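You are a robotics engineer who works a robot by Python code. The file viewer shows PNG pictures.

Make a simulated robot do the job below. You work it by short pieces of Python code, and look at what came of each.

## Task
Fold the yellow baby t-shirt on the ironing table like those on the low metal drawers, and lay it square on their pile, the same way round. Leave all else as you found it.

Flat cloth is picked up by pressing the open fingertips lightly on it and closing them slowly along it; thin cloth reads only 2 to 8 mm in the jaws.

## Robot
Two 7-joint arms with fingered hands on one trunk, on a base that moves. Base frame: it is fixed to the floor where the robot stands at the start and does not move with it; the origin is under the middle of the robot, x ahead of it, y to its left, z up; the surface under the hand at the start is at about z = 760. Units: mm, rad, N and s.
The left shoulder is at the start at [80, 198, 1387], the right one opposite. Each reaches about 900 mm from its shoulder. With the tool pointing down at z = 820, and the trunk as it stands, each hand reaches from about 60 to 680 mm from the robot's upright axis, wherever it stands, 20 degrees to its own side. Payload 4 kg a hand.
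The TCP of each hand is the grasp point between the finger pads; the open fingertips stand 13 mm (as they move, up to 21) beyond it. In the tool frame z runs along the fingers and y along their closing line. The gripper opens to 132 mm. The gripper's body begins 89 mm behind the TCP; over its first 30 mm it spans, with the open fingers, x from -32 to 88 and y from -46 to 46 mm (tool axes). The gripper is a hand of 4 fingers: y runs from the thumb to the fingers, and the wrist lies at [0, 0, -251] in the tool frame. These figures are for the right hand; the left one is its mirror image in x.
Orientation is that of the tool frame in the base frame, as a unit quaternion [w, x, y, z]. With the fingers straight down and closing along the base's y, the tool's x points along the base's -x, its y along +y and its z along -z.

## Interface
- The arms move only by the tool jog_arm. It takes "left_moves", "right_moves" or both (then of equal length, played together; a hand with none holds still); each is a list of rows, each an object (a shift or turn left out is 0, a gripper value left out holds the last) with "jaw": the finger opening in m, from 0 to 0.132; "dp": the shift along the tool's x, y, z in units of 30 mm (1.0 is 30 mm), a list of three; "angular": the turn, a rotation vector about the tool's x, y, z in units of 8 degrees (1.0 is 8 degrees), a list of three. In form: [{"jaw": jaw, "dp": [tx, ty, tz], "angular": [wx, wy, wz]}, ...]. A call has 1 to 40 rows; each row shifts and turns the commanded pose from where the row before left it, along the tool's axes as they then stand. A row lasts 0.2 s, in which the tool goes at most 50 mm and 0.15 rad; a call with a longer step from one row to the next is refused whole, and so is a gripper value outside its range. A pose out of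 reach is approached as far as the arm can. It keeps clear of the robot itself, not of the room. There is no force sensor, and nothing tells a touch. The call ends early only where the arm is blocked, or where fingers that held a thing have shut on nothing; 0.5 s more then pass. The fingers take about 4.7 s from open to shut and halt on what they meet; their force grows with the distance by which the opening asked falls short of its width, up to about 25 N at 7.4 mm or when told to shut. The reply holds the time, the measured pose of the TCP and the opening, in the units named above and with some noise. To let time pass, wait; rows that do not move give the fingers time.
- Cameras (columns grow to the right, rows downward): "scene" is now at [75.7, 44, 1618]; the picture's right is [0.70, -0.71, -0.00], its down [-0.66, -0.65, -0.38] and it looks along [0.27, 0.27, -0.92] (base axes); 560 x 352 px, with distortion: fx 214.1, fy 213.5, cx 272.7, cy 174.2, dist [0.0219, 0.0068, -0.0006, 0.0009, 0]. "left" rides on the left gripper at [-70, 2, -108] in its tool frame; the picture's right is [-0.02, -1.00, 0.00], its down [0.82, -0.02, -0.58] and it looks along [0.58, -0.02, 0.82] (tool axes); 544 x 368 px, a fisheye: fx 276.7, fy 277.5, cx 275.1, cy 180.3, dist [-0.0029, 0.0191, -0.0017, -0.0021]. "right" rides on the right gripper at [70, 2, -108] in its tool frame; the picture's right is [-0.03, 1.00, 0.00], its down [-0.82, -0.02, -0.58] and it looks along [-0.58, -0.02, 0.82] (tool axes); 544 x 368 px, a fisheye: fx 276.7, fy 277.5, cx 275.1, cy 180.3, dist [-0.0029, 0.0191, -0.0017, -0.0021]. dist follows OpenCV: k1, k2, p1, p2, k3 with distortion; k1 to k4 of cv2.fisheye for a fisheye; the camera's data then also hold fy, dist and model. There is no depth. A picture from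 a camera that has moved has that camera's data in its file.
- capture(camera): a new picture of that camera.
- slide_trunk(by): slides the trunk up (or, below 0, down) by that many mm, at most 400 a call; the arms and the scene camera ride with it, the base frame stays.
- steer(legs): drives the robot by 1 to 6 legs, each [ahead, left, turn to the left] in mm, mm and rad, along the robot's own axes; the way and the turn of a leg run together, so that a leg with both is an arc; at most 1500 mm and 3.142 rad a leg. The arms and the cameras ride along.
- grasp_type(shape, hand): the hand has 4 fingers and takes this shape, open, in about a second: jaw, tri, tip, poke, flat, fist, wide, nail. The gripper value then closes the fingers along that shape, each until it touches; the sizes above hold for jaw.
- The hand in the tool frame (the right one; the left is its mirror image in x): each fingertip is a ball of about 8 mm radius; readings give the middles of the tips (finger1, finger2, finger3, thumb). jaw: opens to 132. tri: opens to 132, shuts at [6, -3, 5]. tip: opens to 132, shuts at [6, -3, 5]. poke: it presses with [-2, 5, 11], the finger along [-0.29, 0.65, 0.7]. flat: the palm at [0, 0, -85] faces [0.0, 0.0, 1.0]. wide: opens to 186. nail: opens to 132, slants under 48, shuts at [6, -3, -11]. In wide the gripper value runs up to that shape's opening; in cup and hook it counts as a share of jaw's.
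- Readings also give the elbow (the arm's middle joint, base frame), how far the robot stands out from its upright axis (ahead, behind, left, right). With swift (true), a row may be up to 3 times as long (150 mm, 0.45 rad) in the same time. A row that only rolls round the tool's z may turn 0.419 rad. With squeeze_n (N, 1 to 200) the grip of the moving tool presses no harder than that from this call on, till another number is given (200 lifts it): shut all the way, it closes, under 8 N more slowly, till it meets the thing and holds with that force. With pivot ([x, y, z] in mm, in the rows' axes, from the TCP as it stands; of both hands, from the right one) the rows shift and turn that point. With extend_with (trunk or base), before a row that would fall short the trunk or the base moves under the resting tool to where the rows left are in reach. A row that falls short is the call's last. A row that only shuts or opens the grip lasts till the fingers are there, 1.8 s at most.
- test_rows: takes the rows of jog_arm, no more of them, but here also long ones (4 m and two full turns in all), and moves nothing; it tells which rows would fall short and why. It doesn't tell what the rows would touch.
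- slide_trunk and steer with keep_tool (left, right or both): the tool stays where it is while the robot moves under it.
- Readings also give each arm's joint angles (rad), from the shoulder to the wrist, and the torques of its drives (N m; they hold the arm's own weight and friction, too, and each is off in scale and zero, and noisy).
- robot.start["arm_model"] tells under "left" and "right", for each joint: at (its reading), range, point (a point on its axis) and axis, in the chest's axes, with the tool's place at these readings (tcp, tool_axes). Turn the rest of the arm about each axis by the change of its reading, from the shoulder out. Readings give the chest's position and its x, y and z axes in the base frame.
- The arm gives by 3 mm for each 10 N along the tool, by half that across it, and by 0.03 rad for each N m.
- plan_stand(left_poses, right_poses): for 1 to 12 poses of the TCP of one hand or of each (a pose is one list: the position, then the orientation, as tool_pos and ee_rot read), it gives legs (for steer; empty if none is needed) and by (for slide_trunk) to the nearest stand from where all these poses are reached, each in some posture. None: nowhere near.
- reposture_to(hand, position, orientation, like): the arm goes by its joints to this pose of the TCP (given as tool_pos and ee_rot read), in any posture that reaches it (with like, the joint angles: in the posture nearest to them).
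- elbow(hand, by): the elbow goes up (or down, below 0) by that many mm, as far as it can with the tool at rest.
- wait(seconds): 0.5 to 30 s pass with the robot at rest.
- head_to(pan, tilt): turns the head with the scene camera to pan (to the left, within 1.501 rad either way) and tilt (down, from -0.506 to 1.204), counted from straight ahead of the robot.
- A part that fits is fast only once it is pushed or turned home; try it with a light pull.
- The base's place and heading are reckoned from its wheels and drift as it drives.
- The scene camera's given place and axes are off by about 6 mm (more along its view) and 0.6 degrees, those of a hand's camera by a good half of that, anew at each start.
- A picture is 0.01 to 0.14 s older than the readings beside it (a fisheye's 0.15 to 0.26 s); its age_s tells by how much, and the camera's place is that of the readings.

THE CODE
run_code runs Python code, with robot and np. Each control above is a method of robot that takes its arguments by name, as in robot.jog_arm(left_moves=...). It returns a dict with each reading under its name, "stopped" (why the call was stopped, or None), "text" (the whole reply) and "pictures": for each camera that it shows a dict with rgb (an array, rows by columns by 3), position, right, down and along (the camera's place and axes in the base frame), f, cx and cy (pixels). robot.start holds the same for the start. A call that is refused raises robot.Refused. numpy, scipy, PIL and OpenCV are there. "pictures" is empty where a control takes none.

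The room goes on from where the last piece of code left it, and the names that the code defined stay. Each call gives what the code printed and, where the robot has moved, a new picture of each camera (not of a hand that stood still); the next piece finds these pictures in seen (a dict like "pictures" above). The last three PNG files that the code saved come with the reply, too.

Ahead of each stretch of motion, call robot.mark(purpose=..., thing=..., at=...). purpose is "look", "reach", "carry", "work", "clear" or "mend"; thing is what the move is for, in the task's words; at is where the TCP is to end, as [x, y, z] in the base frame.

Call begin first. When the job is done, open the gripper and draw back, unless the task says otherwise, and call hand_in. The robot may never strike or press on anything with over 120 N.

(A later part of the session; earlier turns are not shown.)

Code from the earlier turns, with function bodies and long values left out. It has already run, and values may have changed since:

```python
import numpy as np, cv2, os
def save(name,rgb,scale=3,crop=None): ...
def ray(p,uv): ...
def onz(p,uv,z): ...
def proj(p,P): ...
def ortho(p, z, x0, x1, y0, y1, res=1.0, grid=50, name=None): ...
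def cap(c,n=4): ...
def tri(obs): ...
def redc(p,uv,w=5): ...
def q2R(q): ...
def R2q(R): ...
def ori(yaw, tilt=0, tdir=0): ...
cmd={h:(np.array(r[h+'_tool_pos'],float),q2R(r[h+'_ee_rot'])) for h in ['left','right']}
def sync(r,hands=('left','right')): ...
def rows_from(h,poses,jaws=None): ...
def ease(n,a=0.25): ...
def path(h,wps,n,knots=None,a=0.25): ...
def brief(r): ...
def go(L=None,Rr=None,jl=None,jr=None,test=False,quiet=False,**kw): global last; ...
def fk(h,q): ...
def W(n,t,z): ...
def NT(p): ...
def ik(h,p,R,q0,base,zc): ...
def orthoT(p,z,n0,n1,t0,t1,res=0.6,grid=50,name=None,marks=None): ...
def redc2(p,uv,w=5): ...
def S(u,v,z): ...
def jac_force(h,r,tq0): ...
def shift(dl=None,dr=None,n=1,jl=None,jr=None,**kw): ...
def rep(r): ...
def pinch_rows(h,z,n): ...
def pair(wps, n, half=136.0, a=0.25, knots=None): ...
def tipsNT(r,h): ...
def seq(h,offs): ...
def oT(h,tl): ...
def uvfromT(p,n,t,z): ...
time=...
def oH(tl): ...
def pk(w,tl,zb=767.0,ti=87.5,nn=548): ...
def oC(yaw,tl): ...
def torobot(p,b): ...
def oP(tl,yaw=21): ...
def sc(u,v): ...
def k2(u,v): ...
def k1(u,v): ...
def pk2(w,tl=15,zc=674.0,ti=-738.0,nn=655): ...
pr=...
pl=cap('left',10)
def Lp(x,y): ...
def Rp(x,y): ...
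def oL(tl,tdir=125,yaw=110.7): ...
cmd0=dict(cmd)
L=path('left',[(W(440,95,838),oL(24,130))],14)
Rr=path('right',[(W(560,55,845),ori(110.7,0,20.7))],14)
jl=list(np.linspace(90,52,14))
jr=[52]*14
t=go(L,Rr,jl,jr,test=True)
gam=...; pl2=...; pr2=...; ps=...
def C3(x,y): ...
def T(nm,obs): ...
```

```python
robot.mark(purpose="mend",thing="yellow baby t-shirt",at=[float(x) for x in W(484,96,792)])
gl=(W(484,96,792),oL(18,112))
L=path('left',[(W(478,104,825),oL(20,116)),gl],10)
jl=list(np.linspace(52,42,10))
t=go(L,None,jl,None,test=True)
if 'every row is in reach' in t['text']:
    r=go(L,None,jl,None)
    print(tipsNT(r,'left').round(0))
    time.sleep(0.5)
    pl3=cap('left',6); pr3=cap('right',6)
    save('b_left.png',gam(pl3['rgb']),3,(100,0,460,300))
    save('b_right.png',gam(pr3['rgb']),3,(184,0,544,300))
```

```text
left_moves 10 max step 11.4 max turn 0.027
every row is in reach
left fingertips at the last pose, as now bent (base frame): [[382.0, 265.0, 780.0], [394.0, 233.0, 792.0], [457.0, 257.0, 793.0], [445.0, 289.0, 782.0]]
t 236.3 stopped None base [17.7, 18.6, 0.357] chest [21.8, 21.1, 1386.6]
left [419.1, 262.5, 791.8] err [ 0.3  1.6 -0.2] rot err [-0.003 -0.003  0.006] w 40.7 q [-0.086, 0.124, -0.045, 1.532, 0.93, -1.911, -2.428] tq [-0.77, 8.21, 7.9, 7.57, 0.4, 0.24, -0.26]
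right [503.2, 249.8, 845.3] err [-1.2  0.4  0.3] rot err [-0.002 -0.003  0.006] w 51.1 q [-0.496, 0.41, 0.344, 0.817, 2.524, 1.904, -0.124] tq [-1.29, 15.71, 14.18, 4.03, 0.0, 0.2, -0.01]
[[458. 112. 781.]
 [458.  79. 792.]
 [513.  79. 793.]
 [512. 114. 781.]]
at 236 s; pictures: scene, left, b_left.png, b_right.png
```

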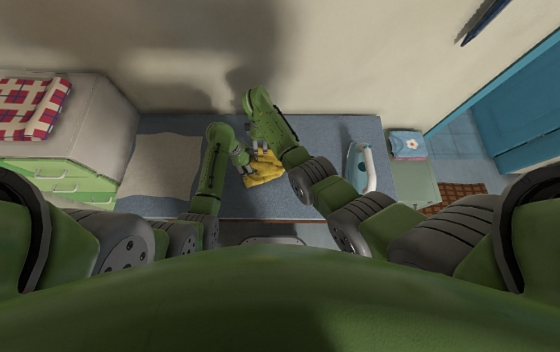

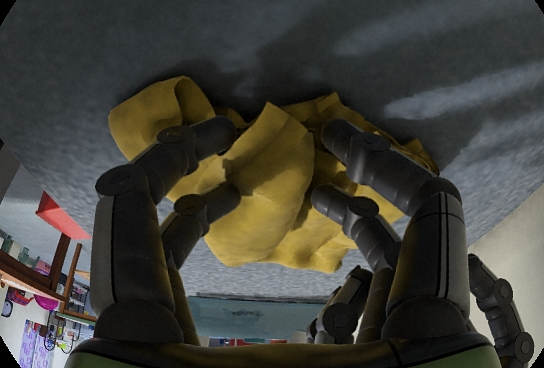

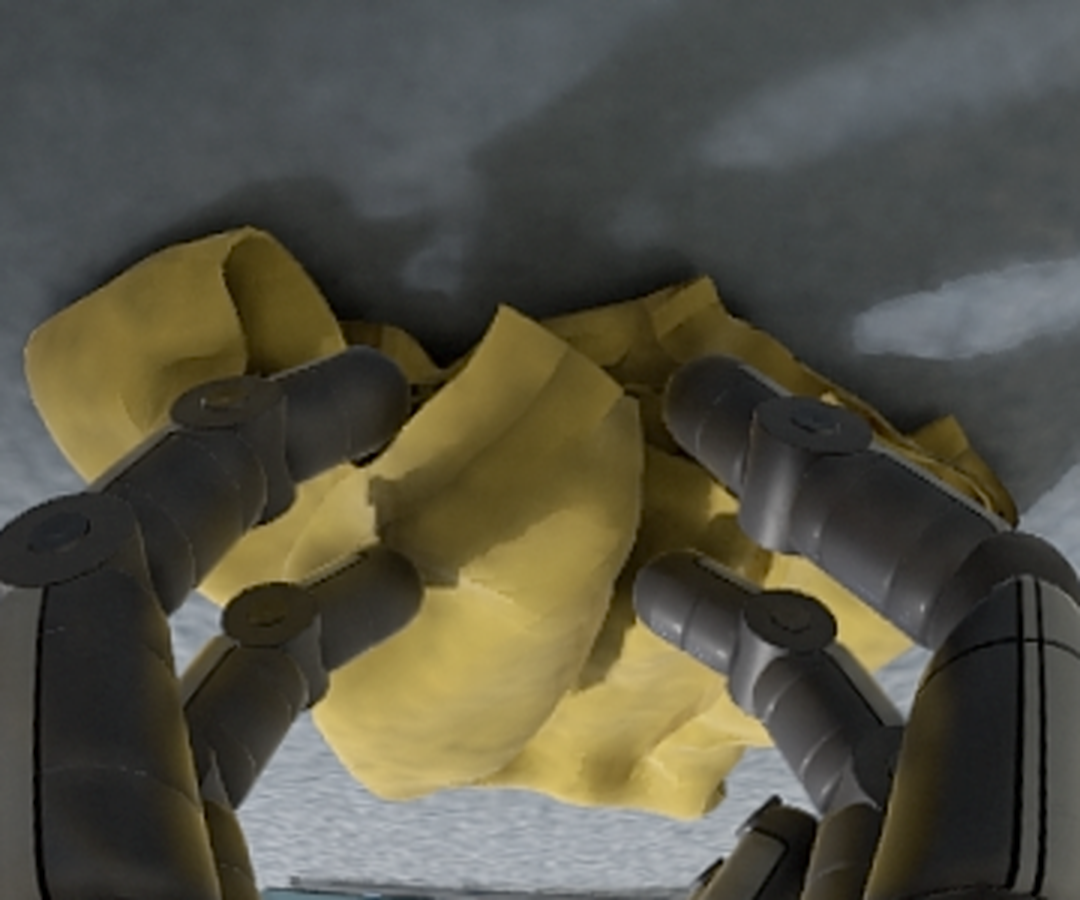

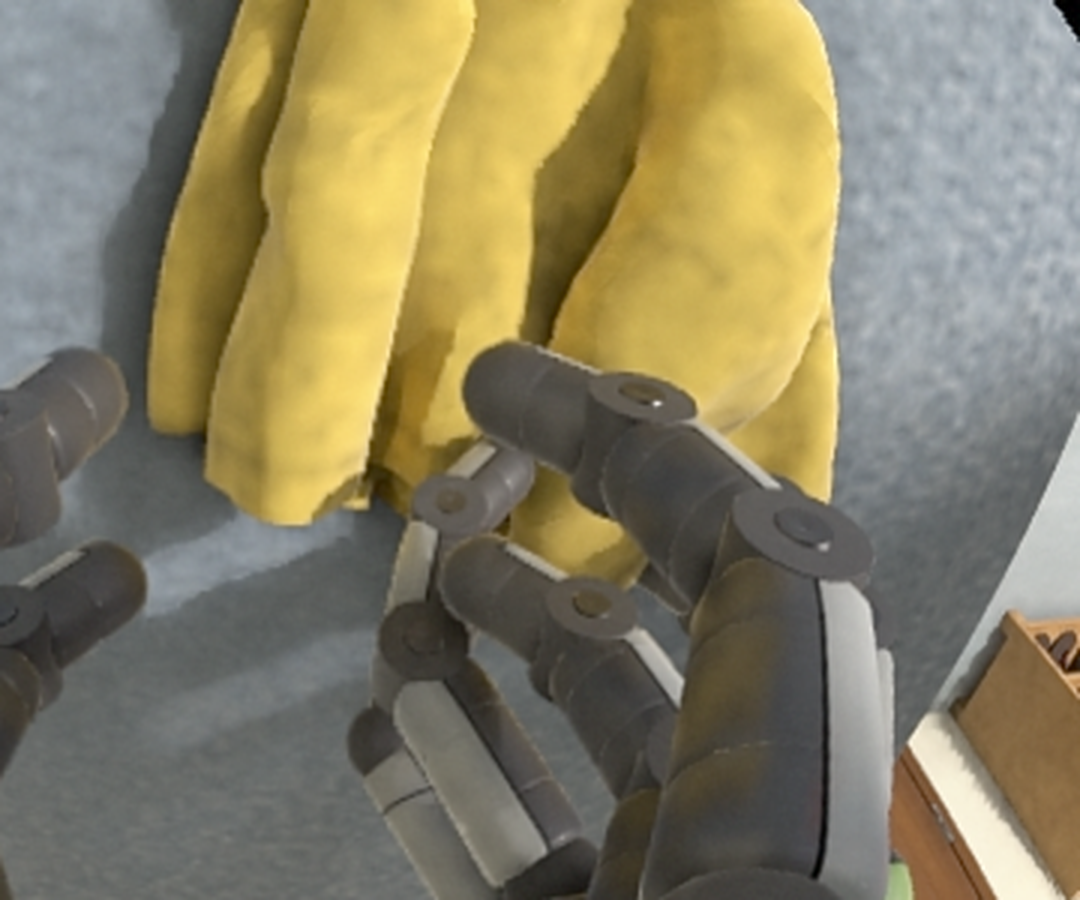

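```python
p0,R0=cmd['left']
jl=[35,29,23,17,11,5,0,0]
L=[(p0+np.array([0,0,dz]),R0) for dz in [0,-0.5,-1,-1,-1,-1,-1,-1]]
r=go(L,None,jl,None)
time.sleep(0.4)
pl3=cap('left',4); save('b_left0.png',gam(pl3['rgb']),3,(100,0,460,300))
print(r['left_width'],r['left_fingertips'])
if r['left_width']>3:
    L=path('left',[(W(470,100,815),oL(20,118)),(W(440,98,832),oL(24,130))],8)
    r=go(L,None,[0]*8,None)
    time.sleep(0.4)
    pl3=cap('left',6); pr3=cap('right',6)
    save('b_left.png',gam(pl3['rgb']),3,(100,0,460,300))
    save('b_right.png',gam(pr3['rgb']),3,(184,0,544,300))
```

```text
t 238.7 stopped None base [17.7, 18.6, 0.357] chest [21.8, 21.1, 1386.6]
left [418.9, 262.4, 790.3] err [ 0.1  1.5 -0.7] rot err [-0.003 -0.003  0.006] w 11.1 q [-0.086, 0.124, -0.047, 1.531, 0.927, -1.904, -2.431] tq [-0.67, 8.61, 7.7, 7.23, 0.47, 0.14, -0.24]
right [503.2, 249.8, 845.2] err [-1.2  0.4  0.2] rot err [-0.002 -0.003  0.006] w 51.1 q [-0.496, 0.41, 0.342, 0.815, 2.524, 1.904, -0.124] tq [-0.97, 15.65, 14.36, 3.87, -0.03, 0.22, 0.02]
11.1 [[-17.5, 5.7, 1.2], [18.0, 7.3, 3.4], [19.2, -8.0, 2.9], [-17.8, -9.5, 2.2]]
t 240.7 stopped None base [17.7, 18.6, 0.357] chest [21.5, 21.1, 1386.6]
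left [377.1, 248.7, 831.3] err [ 0.1  1.5 -0.7] rot err [ 0.004  0.001 -0.001] w 11.1 q [-0.044, -0.138, 0.016, 1.852, 0.993, -1.901, -2.456] tq [-0.74, 4.98, 6.64, 7.63, 0.49, 0.35, -0.28]
right [503.3, 249.9, 845.1] err [-1.1  0.5  0.1] rot err [-0.002 -0.003  0.006] w 51.1 q [-0.496, 0.412, 0.34, 0.813, 2.525, 1.902, -0.124] tq [-1.01, 15.17, 14.57, 3.85, -0.05, 0.17, 0.0]
at 241 s; pictures: scene, left, b_left0.png, b_left.png, b_right.png
```

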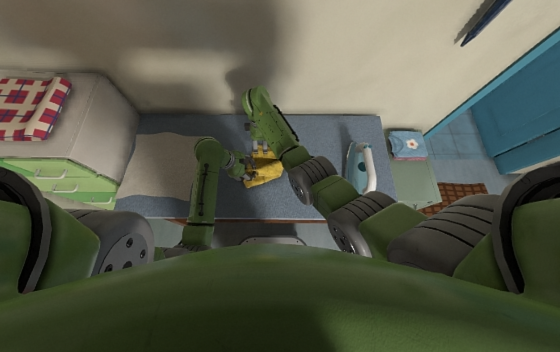

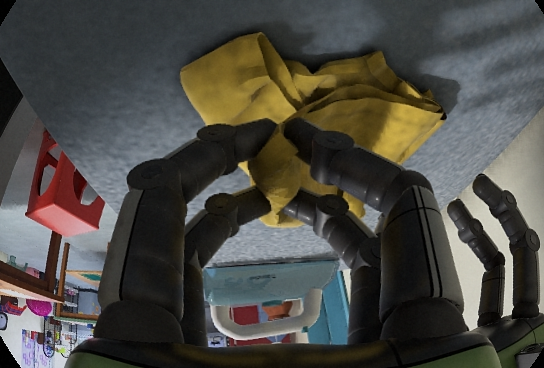

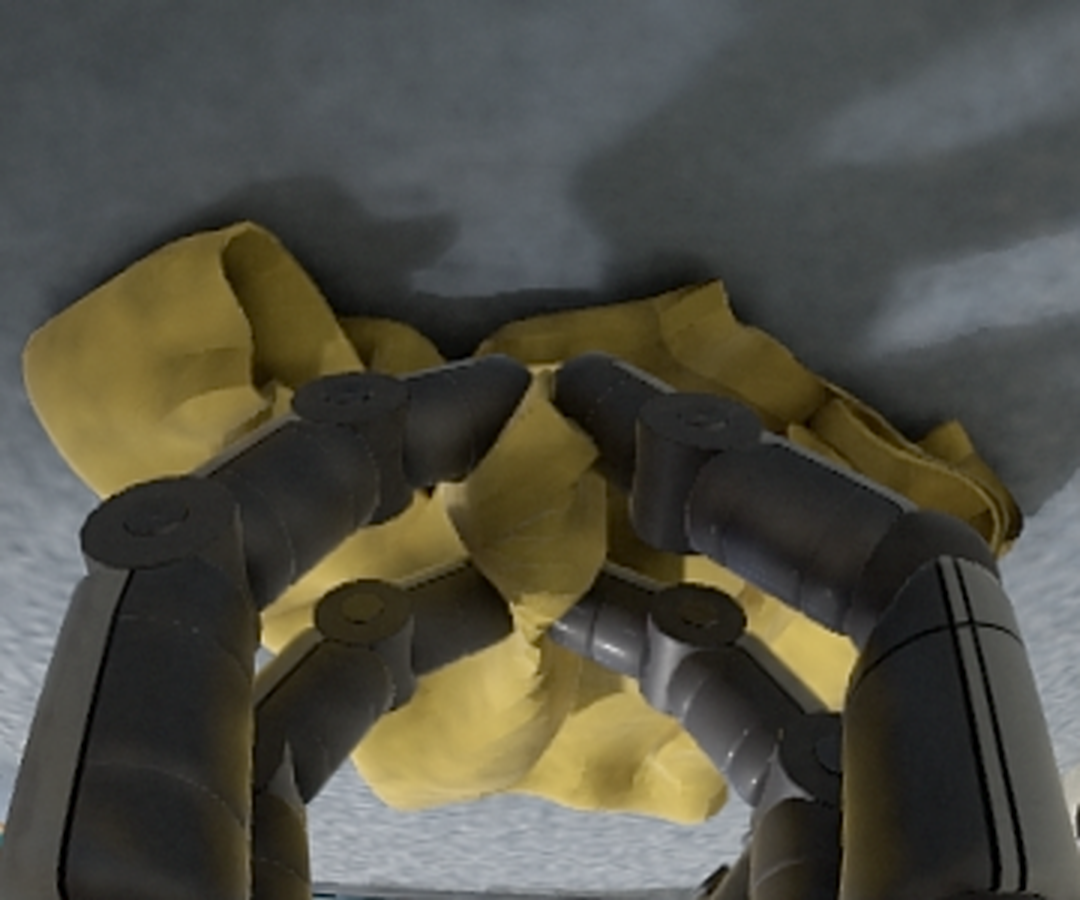

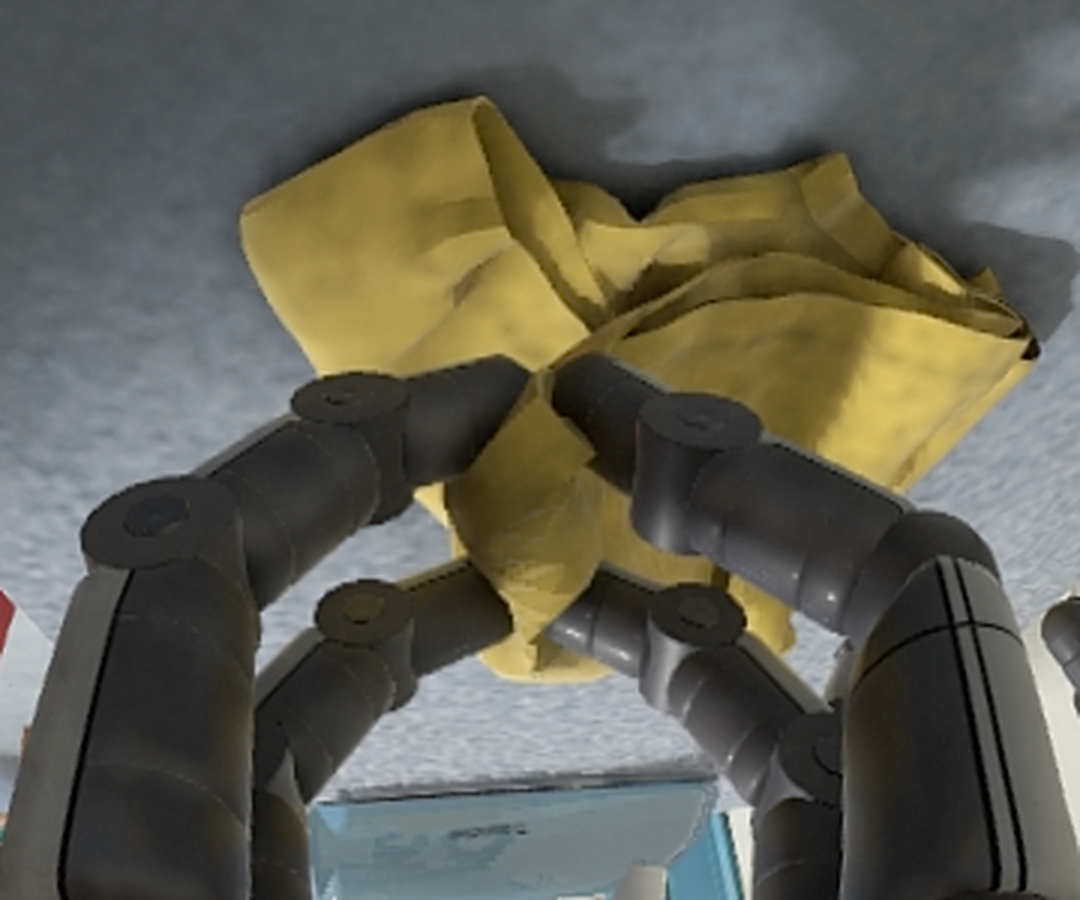

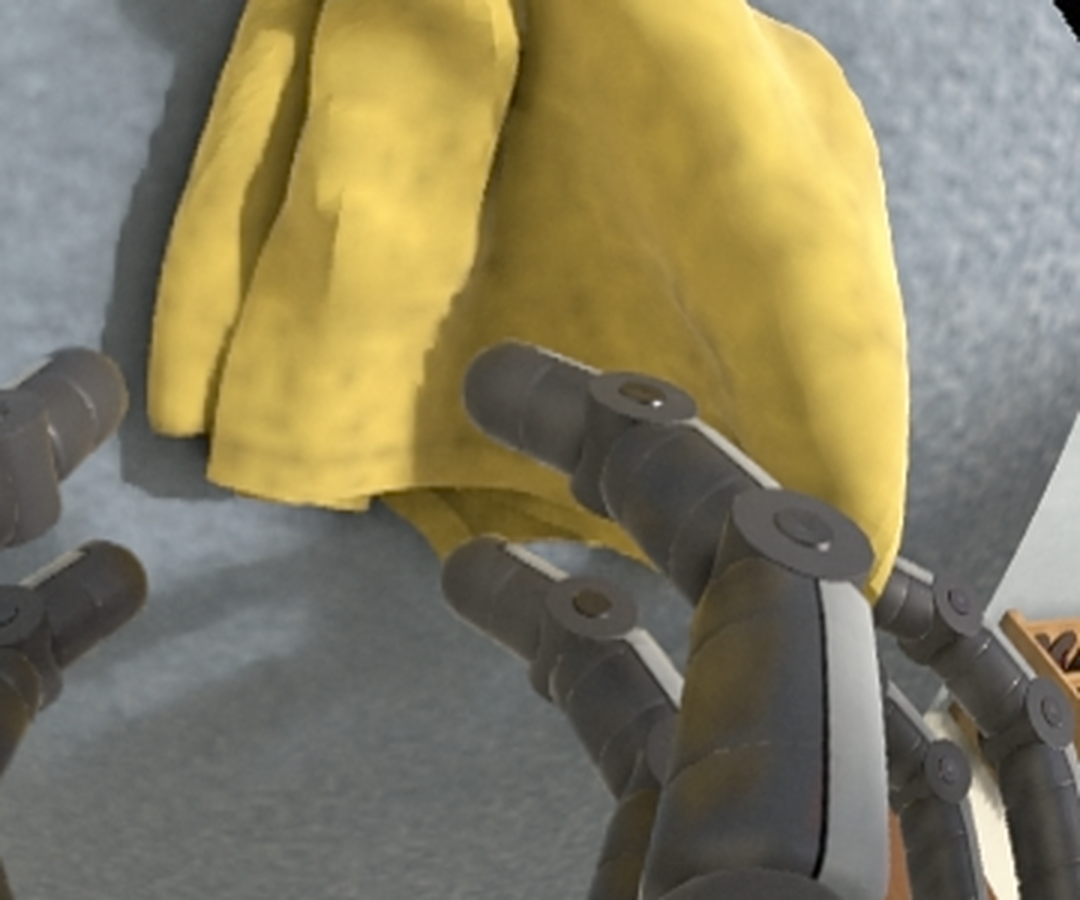

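```python
def R3_(x,y): return (184+x/3,y/3)
T('far hem corner',[(pl3,C3(1030,340)),(pr3,R3_(210,482))])
T('hem mid',[(pl3,C3(870,303)),(pr3,R3_(412,487))])
T('chest far corner',[(pl3,C3(990,270)),(pr3,R3_(200,435))])
_=orthoT(pr3,788,420,620,-40,150,res=0.25,grid=20,name='b_or.png')
ps=cap('scene',8); save('b_scene.png',gam(ps['rgb']),9,(215,120,320,205))
```

```text
far hem corner [576.  86.] 782 [0.1, 0.1]
hem mid [526.  91.] 777 [0.2, 0.2]
chest far corner [580.  86.] 755 [1.1, 1.1]
at 241 s; pictures: b_or.png, b_scene.png
```

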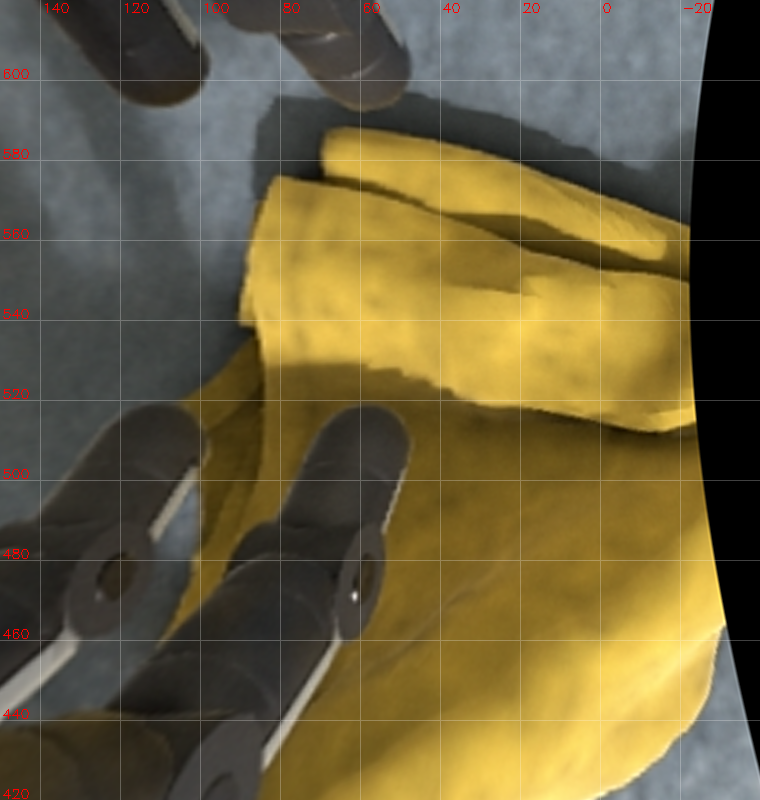

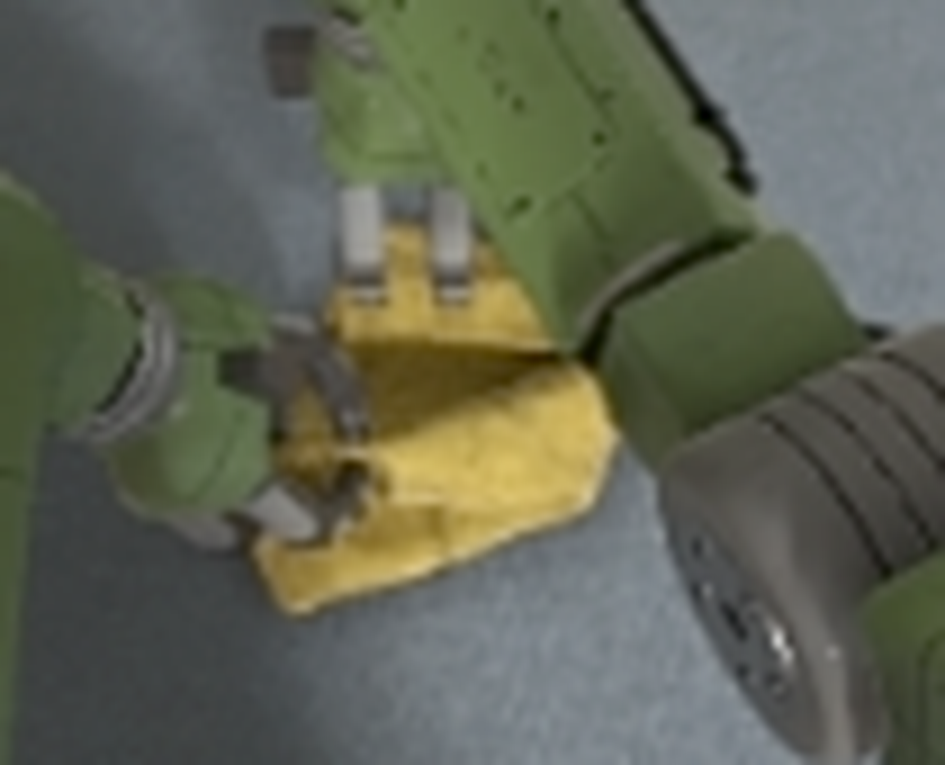

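```python
robot.mark(purpose="mend",thing="yellow baby t-shirt",at=[float(x) for x in W(561,58,788)])
gr=(W(561,58,788),ori(120,0,0))
Rr=path('right',[gr],8)
jr=list(np.linspace(52,42,8))
t=go(None,Rr,None,jr,test=True)
if 'every row is in reach' in t['text']:
    r=go(None,Rr,None,jr)
    print(tipsNT(r,'right').round(0))
    time.sleep(0.5)
    pl3=cap('left',6); pr3=cap('right',6)
    save('b_left.png',gam(pl3['rgb']),4,(280,30,544,220))
    save('b_right.png',gam(pr3['rgb']),3,(100,0,460,300))
```

```text
right_moves 8 max step 9.1 max turn 0.026
every row is in reach
right fingertips at the last pose, as now bent (base frame): [[483.0, 220.0, 783.0], [465.0, 251.0, 783.0], [524.0, 285.0, 783.0], [542.0, 254.0, 783.0]]
t 242.7 stopped None base [17.7, 18.6, 0.357] chest [21.4, 21.1, 1386.6]
left [377.1, 248.8, 831.4] err [ 0.1  1.6 -0.6] rot err [ 0.004  0.001 -0.001] w 11.1 q [-0.044, -0.136, 0.016, 1.852, 0.995, -1.901, -2.456] tq [-0.6, 4.87, 6.67, 7.34, 0.58, 0.25, -0.24]
right [503.2, 253.3, 788.3] err [-1.1  0.7  0.3] rot err [-0.006  0.001 -0.   ] w 41.8 q [-0.499, 0.564, 0.15, 0.642, 2.653, 1.623, -0.15] tq [-0.59, 16.23, 14.31, 3.64, 0.03, 0.15, 0.05]
[[535.  36. 783.]
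 [530.  72. 784.]
 [586.  82. 783.]
 [591.  45. 784.]]
at 243 s; pictures: scene, right, b_left.png, b_right.png
```

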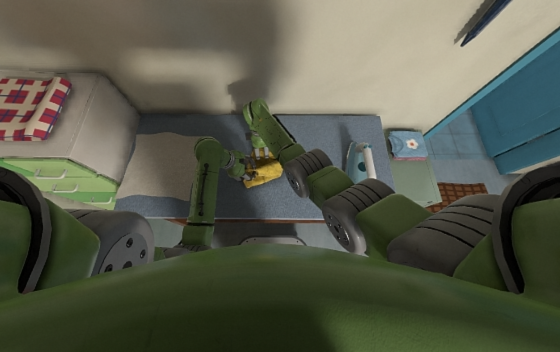

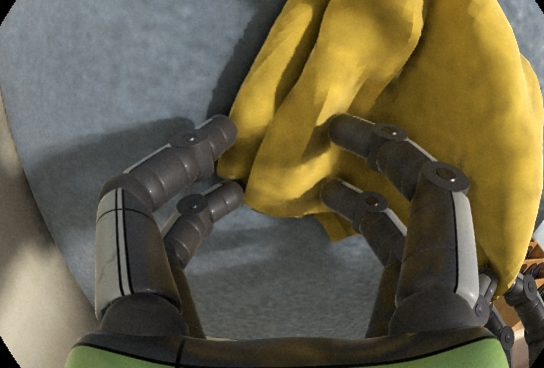

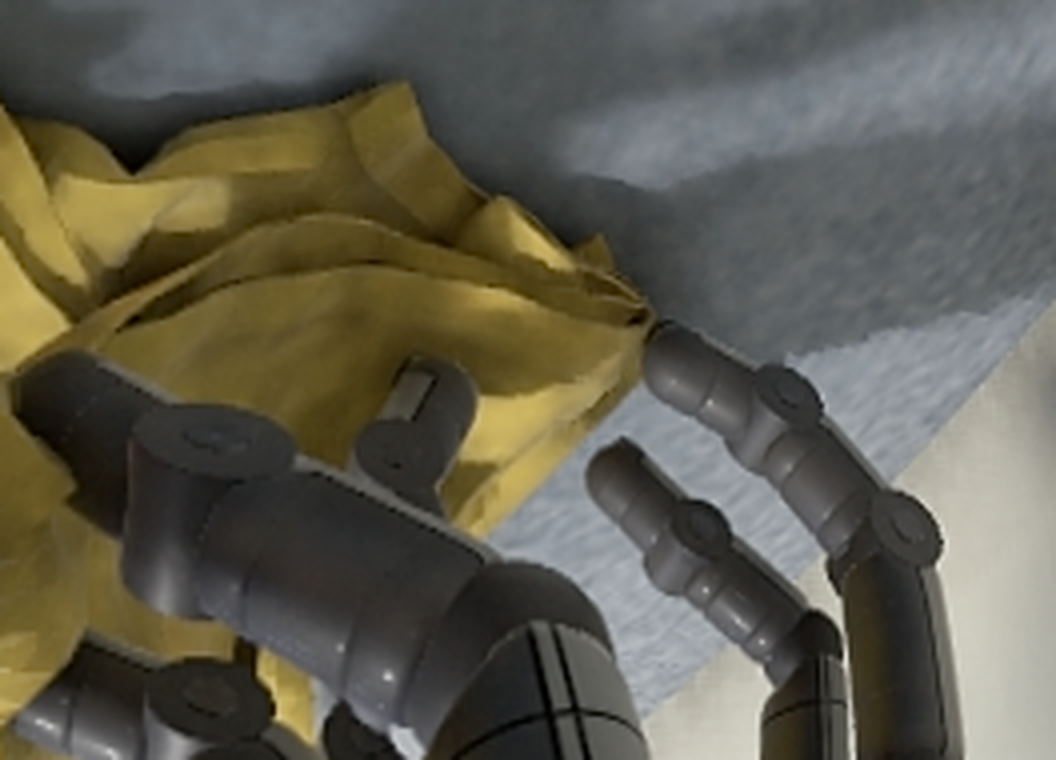

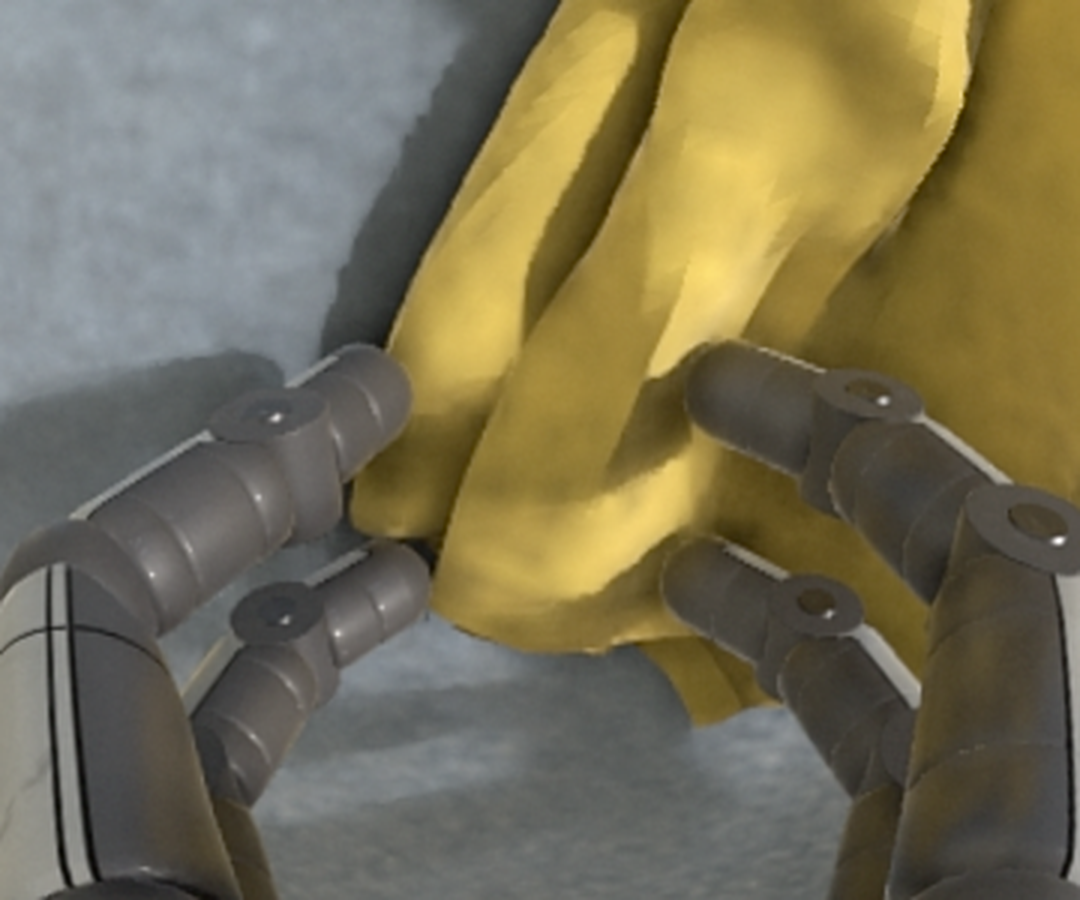

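```python
p0,R0=cmd['right']
jr=[36,30,24,18,12,6,0,0]
d=-R0.apply([0,-1,0]); print(NT(d))
dn=W(-1,-0.16,0)
Rr=[(p0+dn*a+np.array([0,0,dz]),R0) for a,dz in zip([2,4,6,8,9,10,10,10],[0,-1,-2,-2,-2,-2,-2,-2])]
r=go(None,Rr,None,jr)
time.sleep(0.4)
pr3=cap('right',4); save('b_right0.png',gam(pr3['rgb']),3,(100,0,460,300))
print(r['right_width'],r['right_fingertips'])
if r['right_width']>3:
    Rr=path('right',[(W(556,58,825),ori(115,0,0))],6)
    L=path('left',[(W(432,82,838),oL(24,130))],6)
    r=go(L,Rr,[0]*6,[0]*6)
    time.sleep(0.4)
    pl3=cap('left',6); pr3=cap('right',6)
    save('b_left.png',gam(pl3['rgb']),2.5,(100,0,544,300))
    save('b_right.png',gam(pr3['rgb']),2.5,(100,0,544,300))
```

```text
[-0.98685572 -0.16160382]
t 245.4 stopped None base [17.7, 18.6, 0.357] chest [21.3, 21.0, 1386.6]
left [377.1, 248.8, 831.4] err [ 0.1  1.6 -0.6] rot err [ 0.004  0.001 -0.001] w 11.1 q [-0.044, -0.136, 0.016, 1.852, 0.995, -1.901, -2.456] tq [-0.57, 4.81, 6.67, 7.43, 0.55, 0.25, -0.23]
right [495.2, 248.2, 785.9] err [-0.3  0.7 -0.1] rot err [-0.006  0.001 -0.002] w 0.0 q [-0.504, 0.508, 0.18, 0.688, 2.641, 1.649, -0.155] tq [-0.6, 15.63, 13.23, 3.39, -0.03, 0.17, 0.08]
0.0 [[17.6, 10.4, 6.6], [-18.3, 9.4, 6.5], [-19.0, -6.8, 7.1], [18.5, -5.6, 6.3]]
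at 246 s; pictures: scene, right, b_right0.png
```

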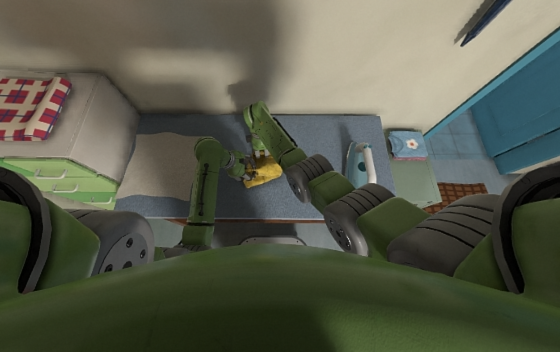

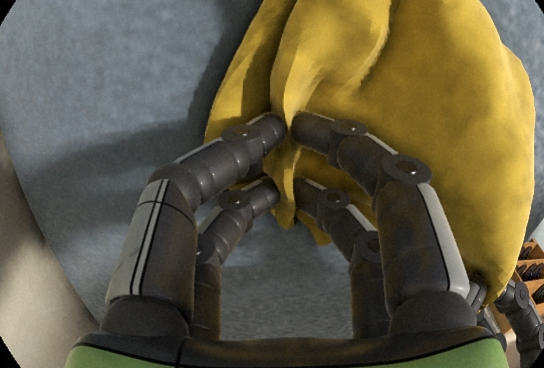

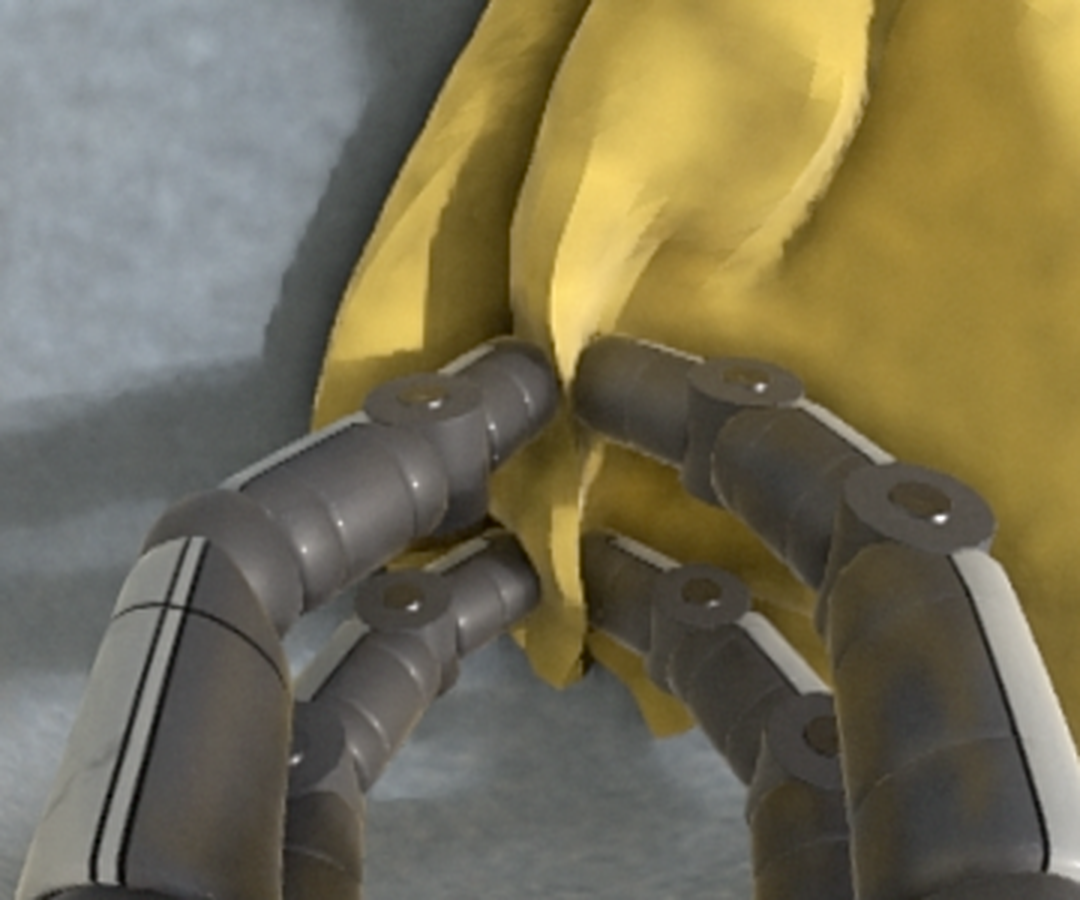

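```python
Rr=path('right',[(W(558,56,825),ori(115,0,0))],6)
L=path('left',[(W(432,82,838),oL(24,130))],6)
t=go(L,Rr,[0]*6,[0]*6,test=True)
if 'every row is in reach' in t['text']:
    r=go(L,Rr,[0]*6,[0]*6)
    time.sleep(0.4)
    pl3=cap('left',6); pr3=cap('right',6)
    save('b_left.png',gam(pl3['rgb']),2.5,(100,0,544,300))
    save('b_right.png',gam(pr3['rgb']),2.5,(100,0,544,300))
```

```text
left_moves 6 max step 3.9 max turn 0.0
right_moves 6 max step 8.2 max turn 0.018
every row is in reach
left fingertips at the last pose, as now bent (base frame): [[364.0, 244.0, 829.0], [374.0, 211.0, 841.0], [389.0, 217.0, 843.0], [379.0, 249.0, 829.0]]
right fingertips at the last pose, as now bent (base frame): [[499.0, 229.0, 818.0], [486.0, 262.0, 818.0], [500.0, 269.0, 818.0], [514.0, 236.0, 819.0]]
t 247.2 stopped None base [17.7, 18.6, 0.357] chest [21.3, 21.0, 1386.6]
left [375.5, 230.8, 837.5] err [ 0.4  1.4 -0.5] rot err [ 0.004  0.001 -0.001] w 11.1 q [-0.099, -0.161, 0.028, 1.883, 0.981, -1.895, -2.4] tq [-0.29, 5.03, 6.38, 7.2, 0.64, 0.26, -0.27]
right [501.4, 249.8, 825.0] err [-0.8  0.2  0. ] rot err [-0.005 -0.004  0.006] w 0.0 q [-0.499, 0.442, 0.288, 0.777, 2.564, 1.819, -0.154] tq [-0.84, 16.18, 13.66, 3.72, 0.01, 0.14, 0.04]
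at 248 s; pictures: scene, right, left, b_left.png, b_right.png
```

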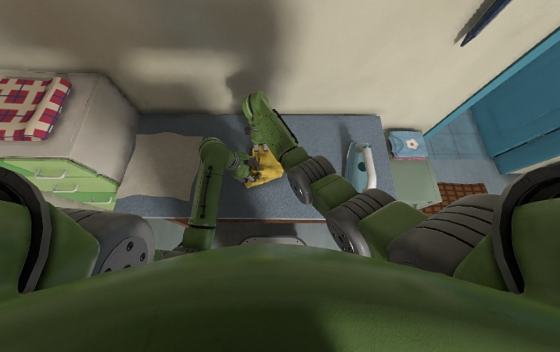

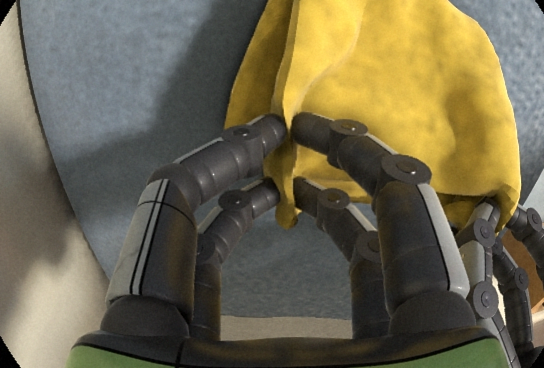

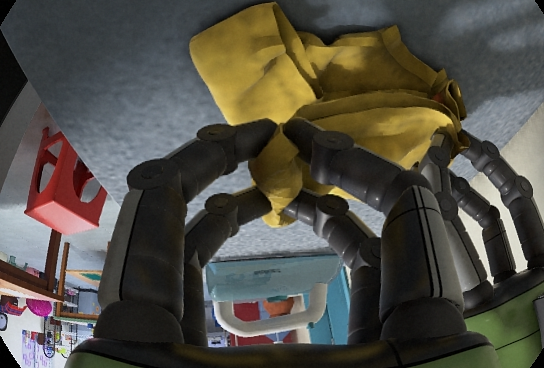

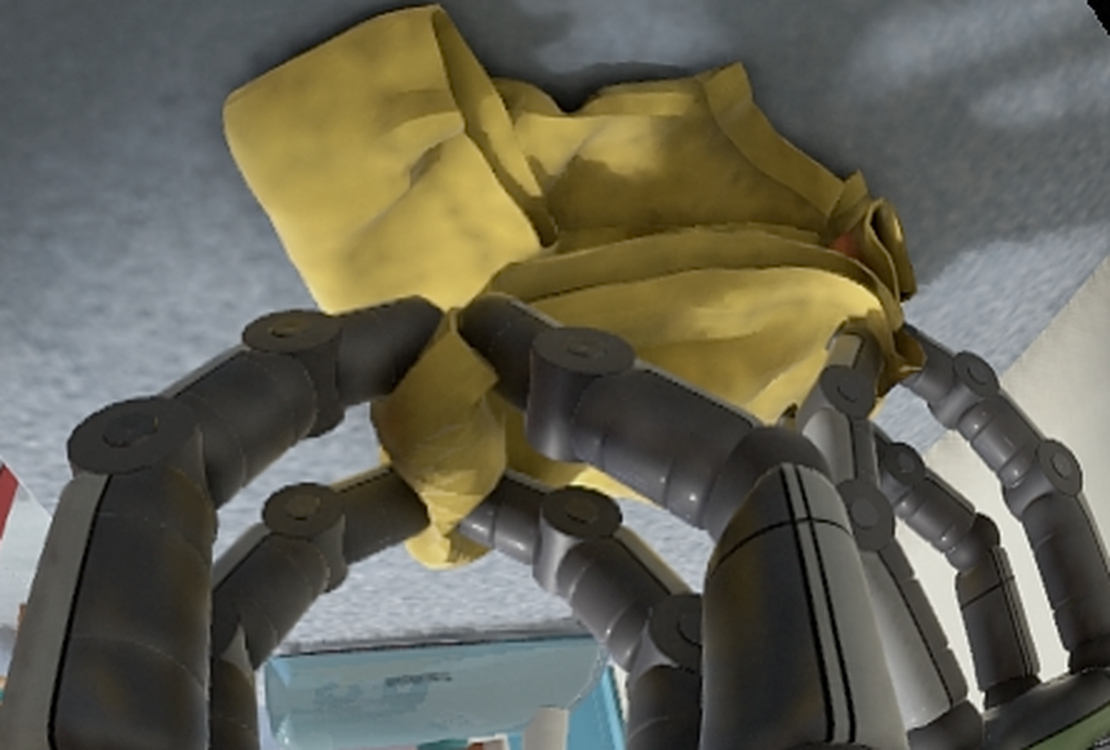

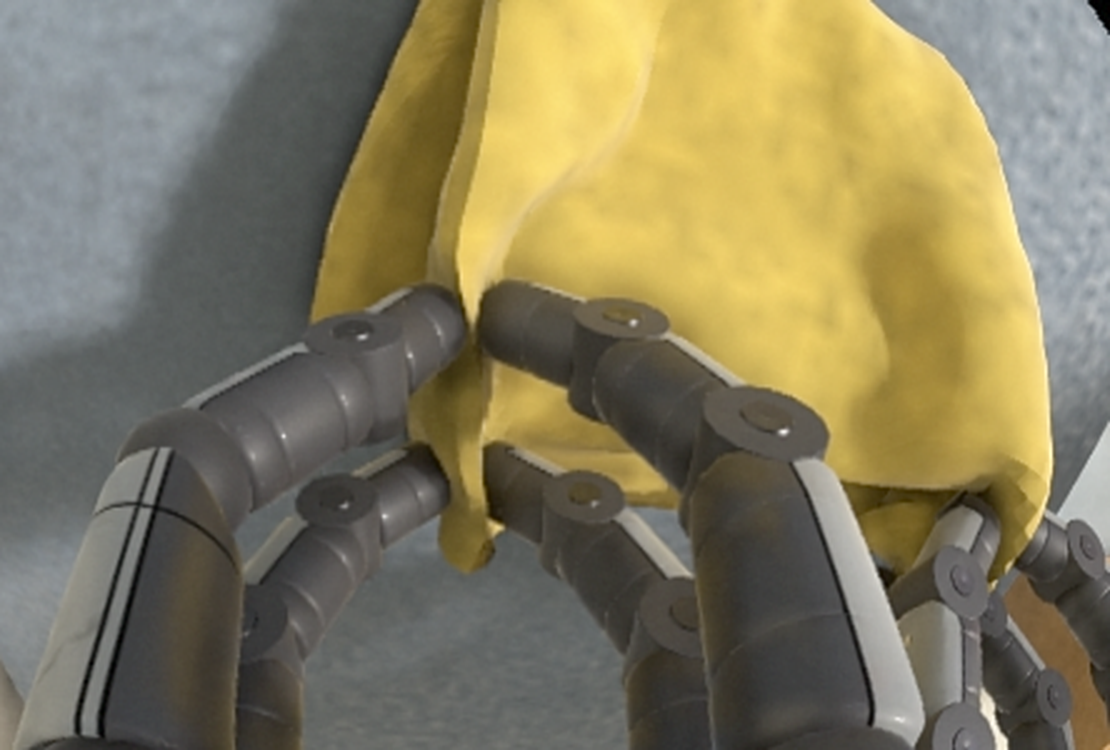

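```python
robot.mark(purpose="mend",thing="yellow baby t-shirt",at=[float(x) for x in W(555,-190,830)])
kn=[0,1,2,3,4]
L=path('left',[(W(428,30,882),oL(24,132)),(W(424,-40,908),oL(25,136)),(W(421,-120,892),oL(25,140)),(W(420,-185,840),oL(25,140))],24,kn,a=0.2)
Rr=path('right',[(W(558,12,874),ori(112,0,0)),(W(557,-50,902),ori(110.7,0,0)),(W(556,-125,887),ori(110.7,0,0)),(W(555,-188,836),ori(110.7,0,0))],24,kn,a=0.2)
t=go(L,Rr,[0]*24,[0]*24,test=True)
if 'every row is in reach' in t['text']:
    r=go(L,Rr,[0]*24,[0]*24)
    time.sleep(0.4)
    pl3=cap('left',6); pr3=cap('right',6); ps=cap('scene',8)
    save('b_left.png',gam(pl3['rgb']),2)
    save('b_right.png',gam(pr3['rgb']),2)
    save('b_scene.png',gam(ps['rgb']),6,(200,100,380,220))
```

```text
left_moves 24 max step 17.3 max turn 0.007
right_moves 24 max step 16.2 max turn 0.011
every row is in reach
left fingertips at the last pose, as now bent (base frame): [[448.0, -9.0, 831.0], [457.0, -43.0, 842.0], [472.0, -36.0, 845.0], [462.0, -4.0, 832.0]]
right fingertips at the last pose, as now bent (base frame): [[581.0, 0.0, 830.0], [570.0, 34.0, 830.0], [585.0, 40.0, 830.0], [596.0, 5.0, 831.0]]
t 253.6 stopped None base [17.7, 18.6, 0.357] chest [22.1, 19.1, 1383.4]
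left [458.3, -22.5, 839.8] err [ 0.   2.1 -0.2] rot err [-0.    -0.001  0.   ] w 11.1 q [-0.848, 0.15, 0.024, 1.548, 0.541, -1.539, -1.847] tq [-0.68, 9.52, 9.11, 7.98, 0.44, 0.38, -0.29]
right [585.0, 20.1, 836.6] err [-0.6 -0.2  0.6] rot err [ 0.001 -0.003 -0.   ] w 0.0 q [-0.003, 0.077, 0.546, 1.028, 2.47, 2.018, -0.672] tq [-0.91, 12.24, 14.41, 3.97, 0.04, 0.13, 0.04]
at 254 s; pictures: scene, right, left, b_left.png, b_right.png, b_scene.png
```

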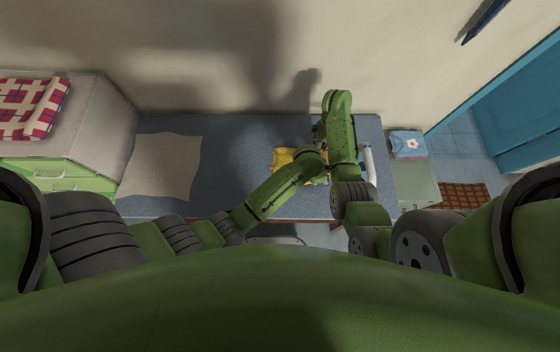

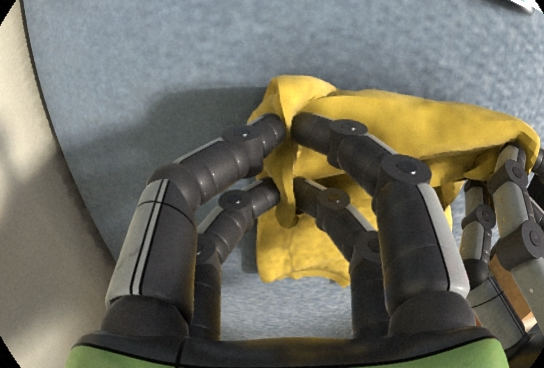

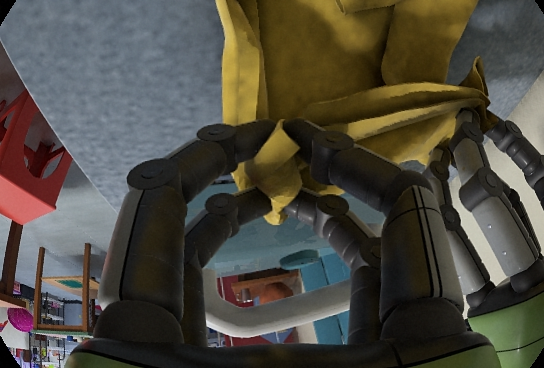

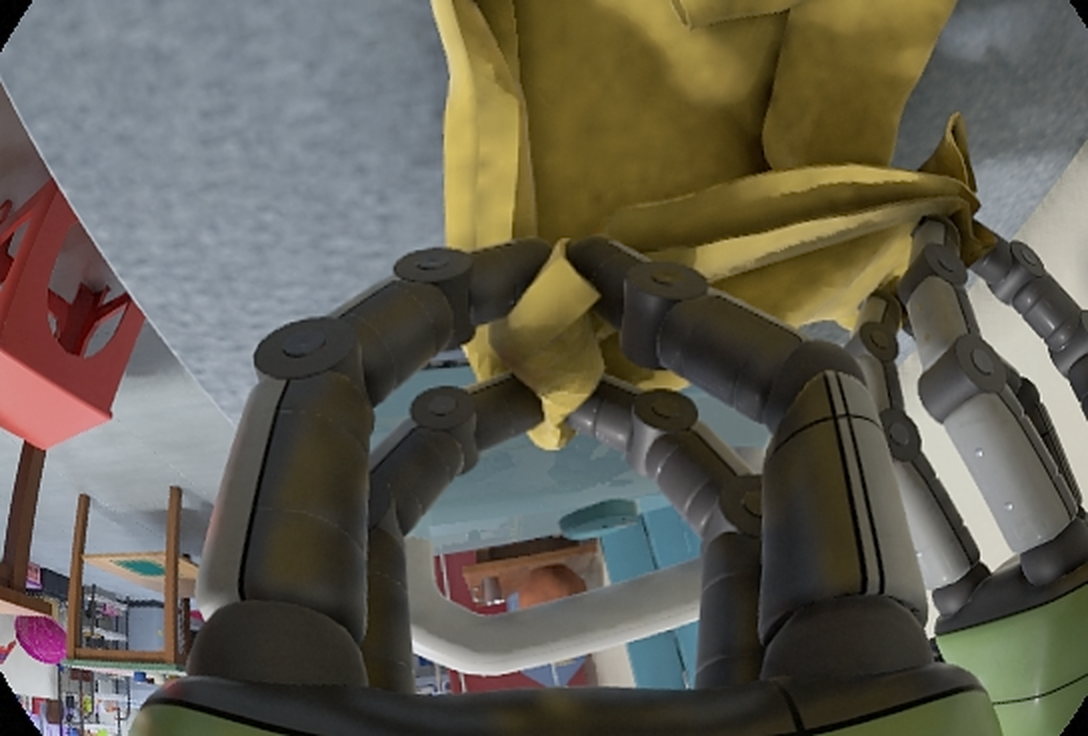

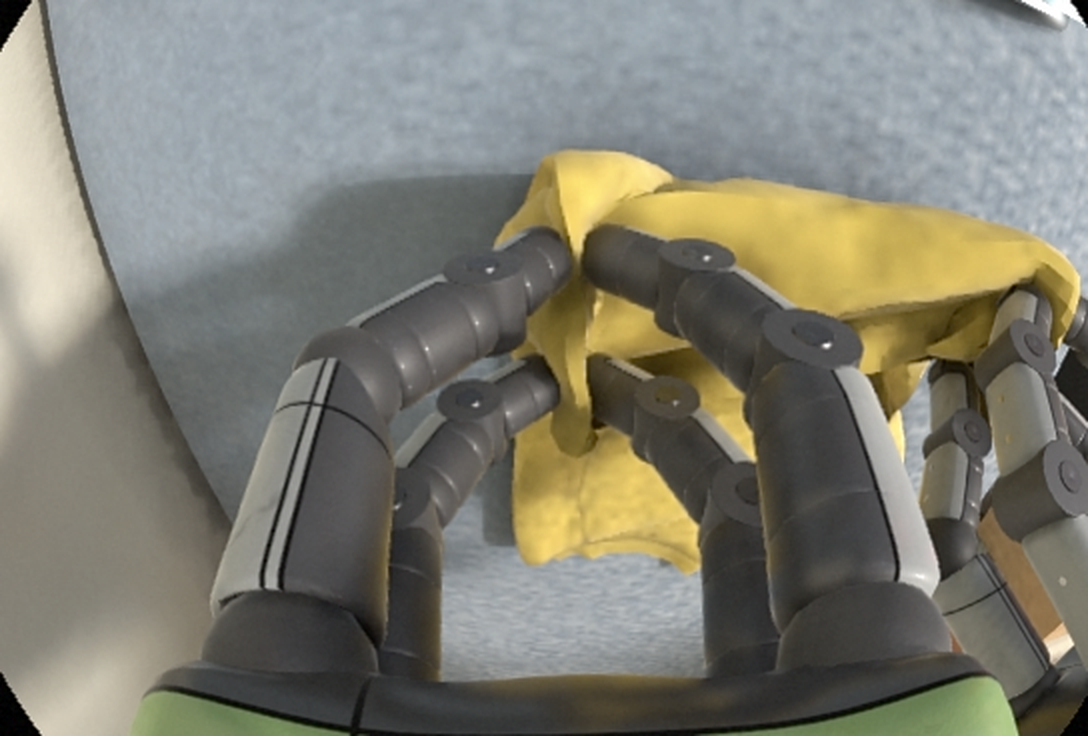

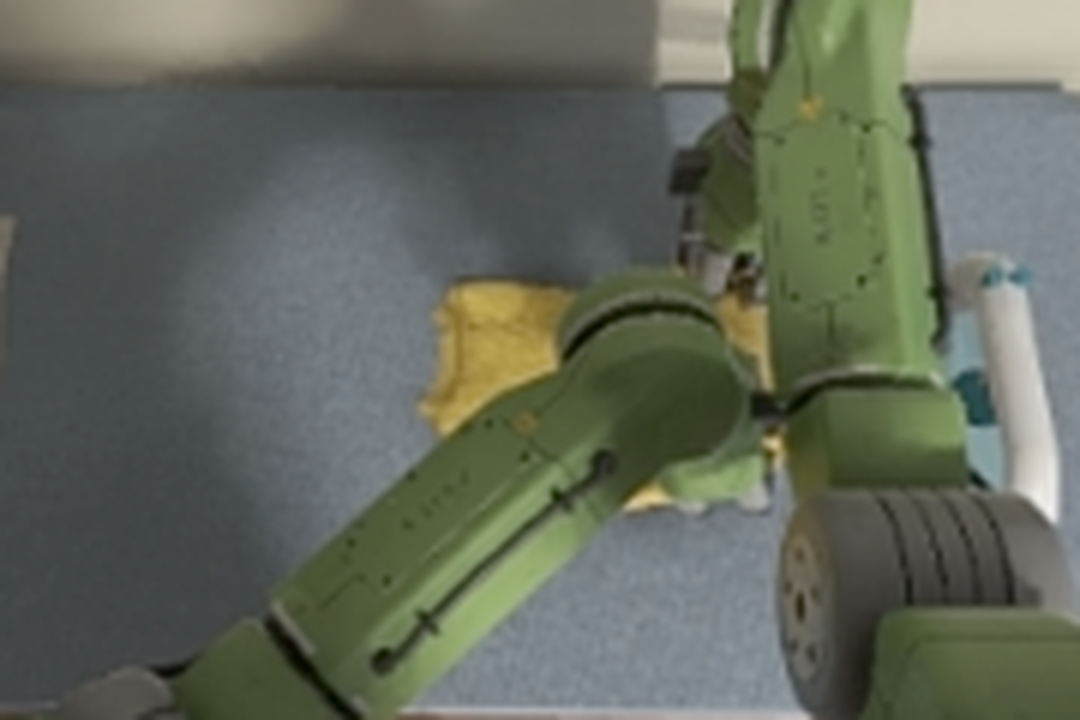

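```python
pg=dict(pl3); pg['rgb']=gam(pl3['rgb'],0.65)
_=orthoT(pg,768,350,640,-260,60,res=0.35,grid=20,name='b_ol.png')
pg=dict(pr3); pg['rgb']=gam(pr3['rgb'],1.0)
_=orthoT(pg,768,350,640,-260,60,res=0.35,grid=20,name='b_or.png')
pg=dict(ps); pg['rgb']=gam(ps['rgb'],0.9)
_=orthoT(pg,768,350,640,-260,60,res=0.35,grid=20,name='b_os.png')
```

```text
at 254 s; pictures: b_ol.png, b_or.png, b_os.png
```

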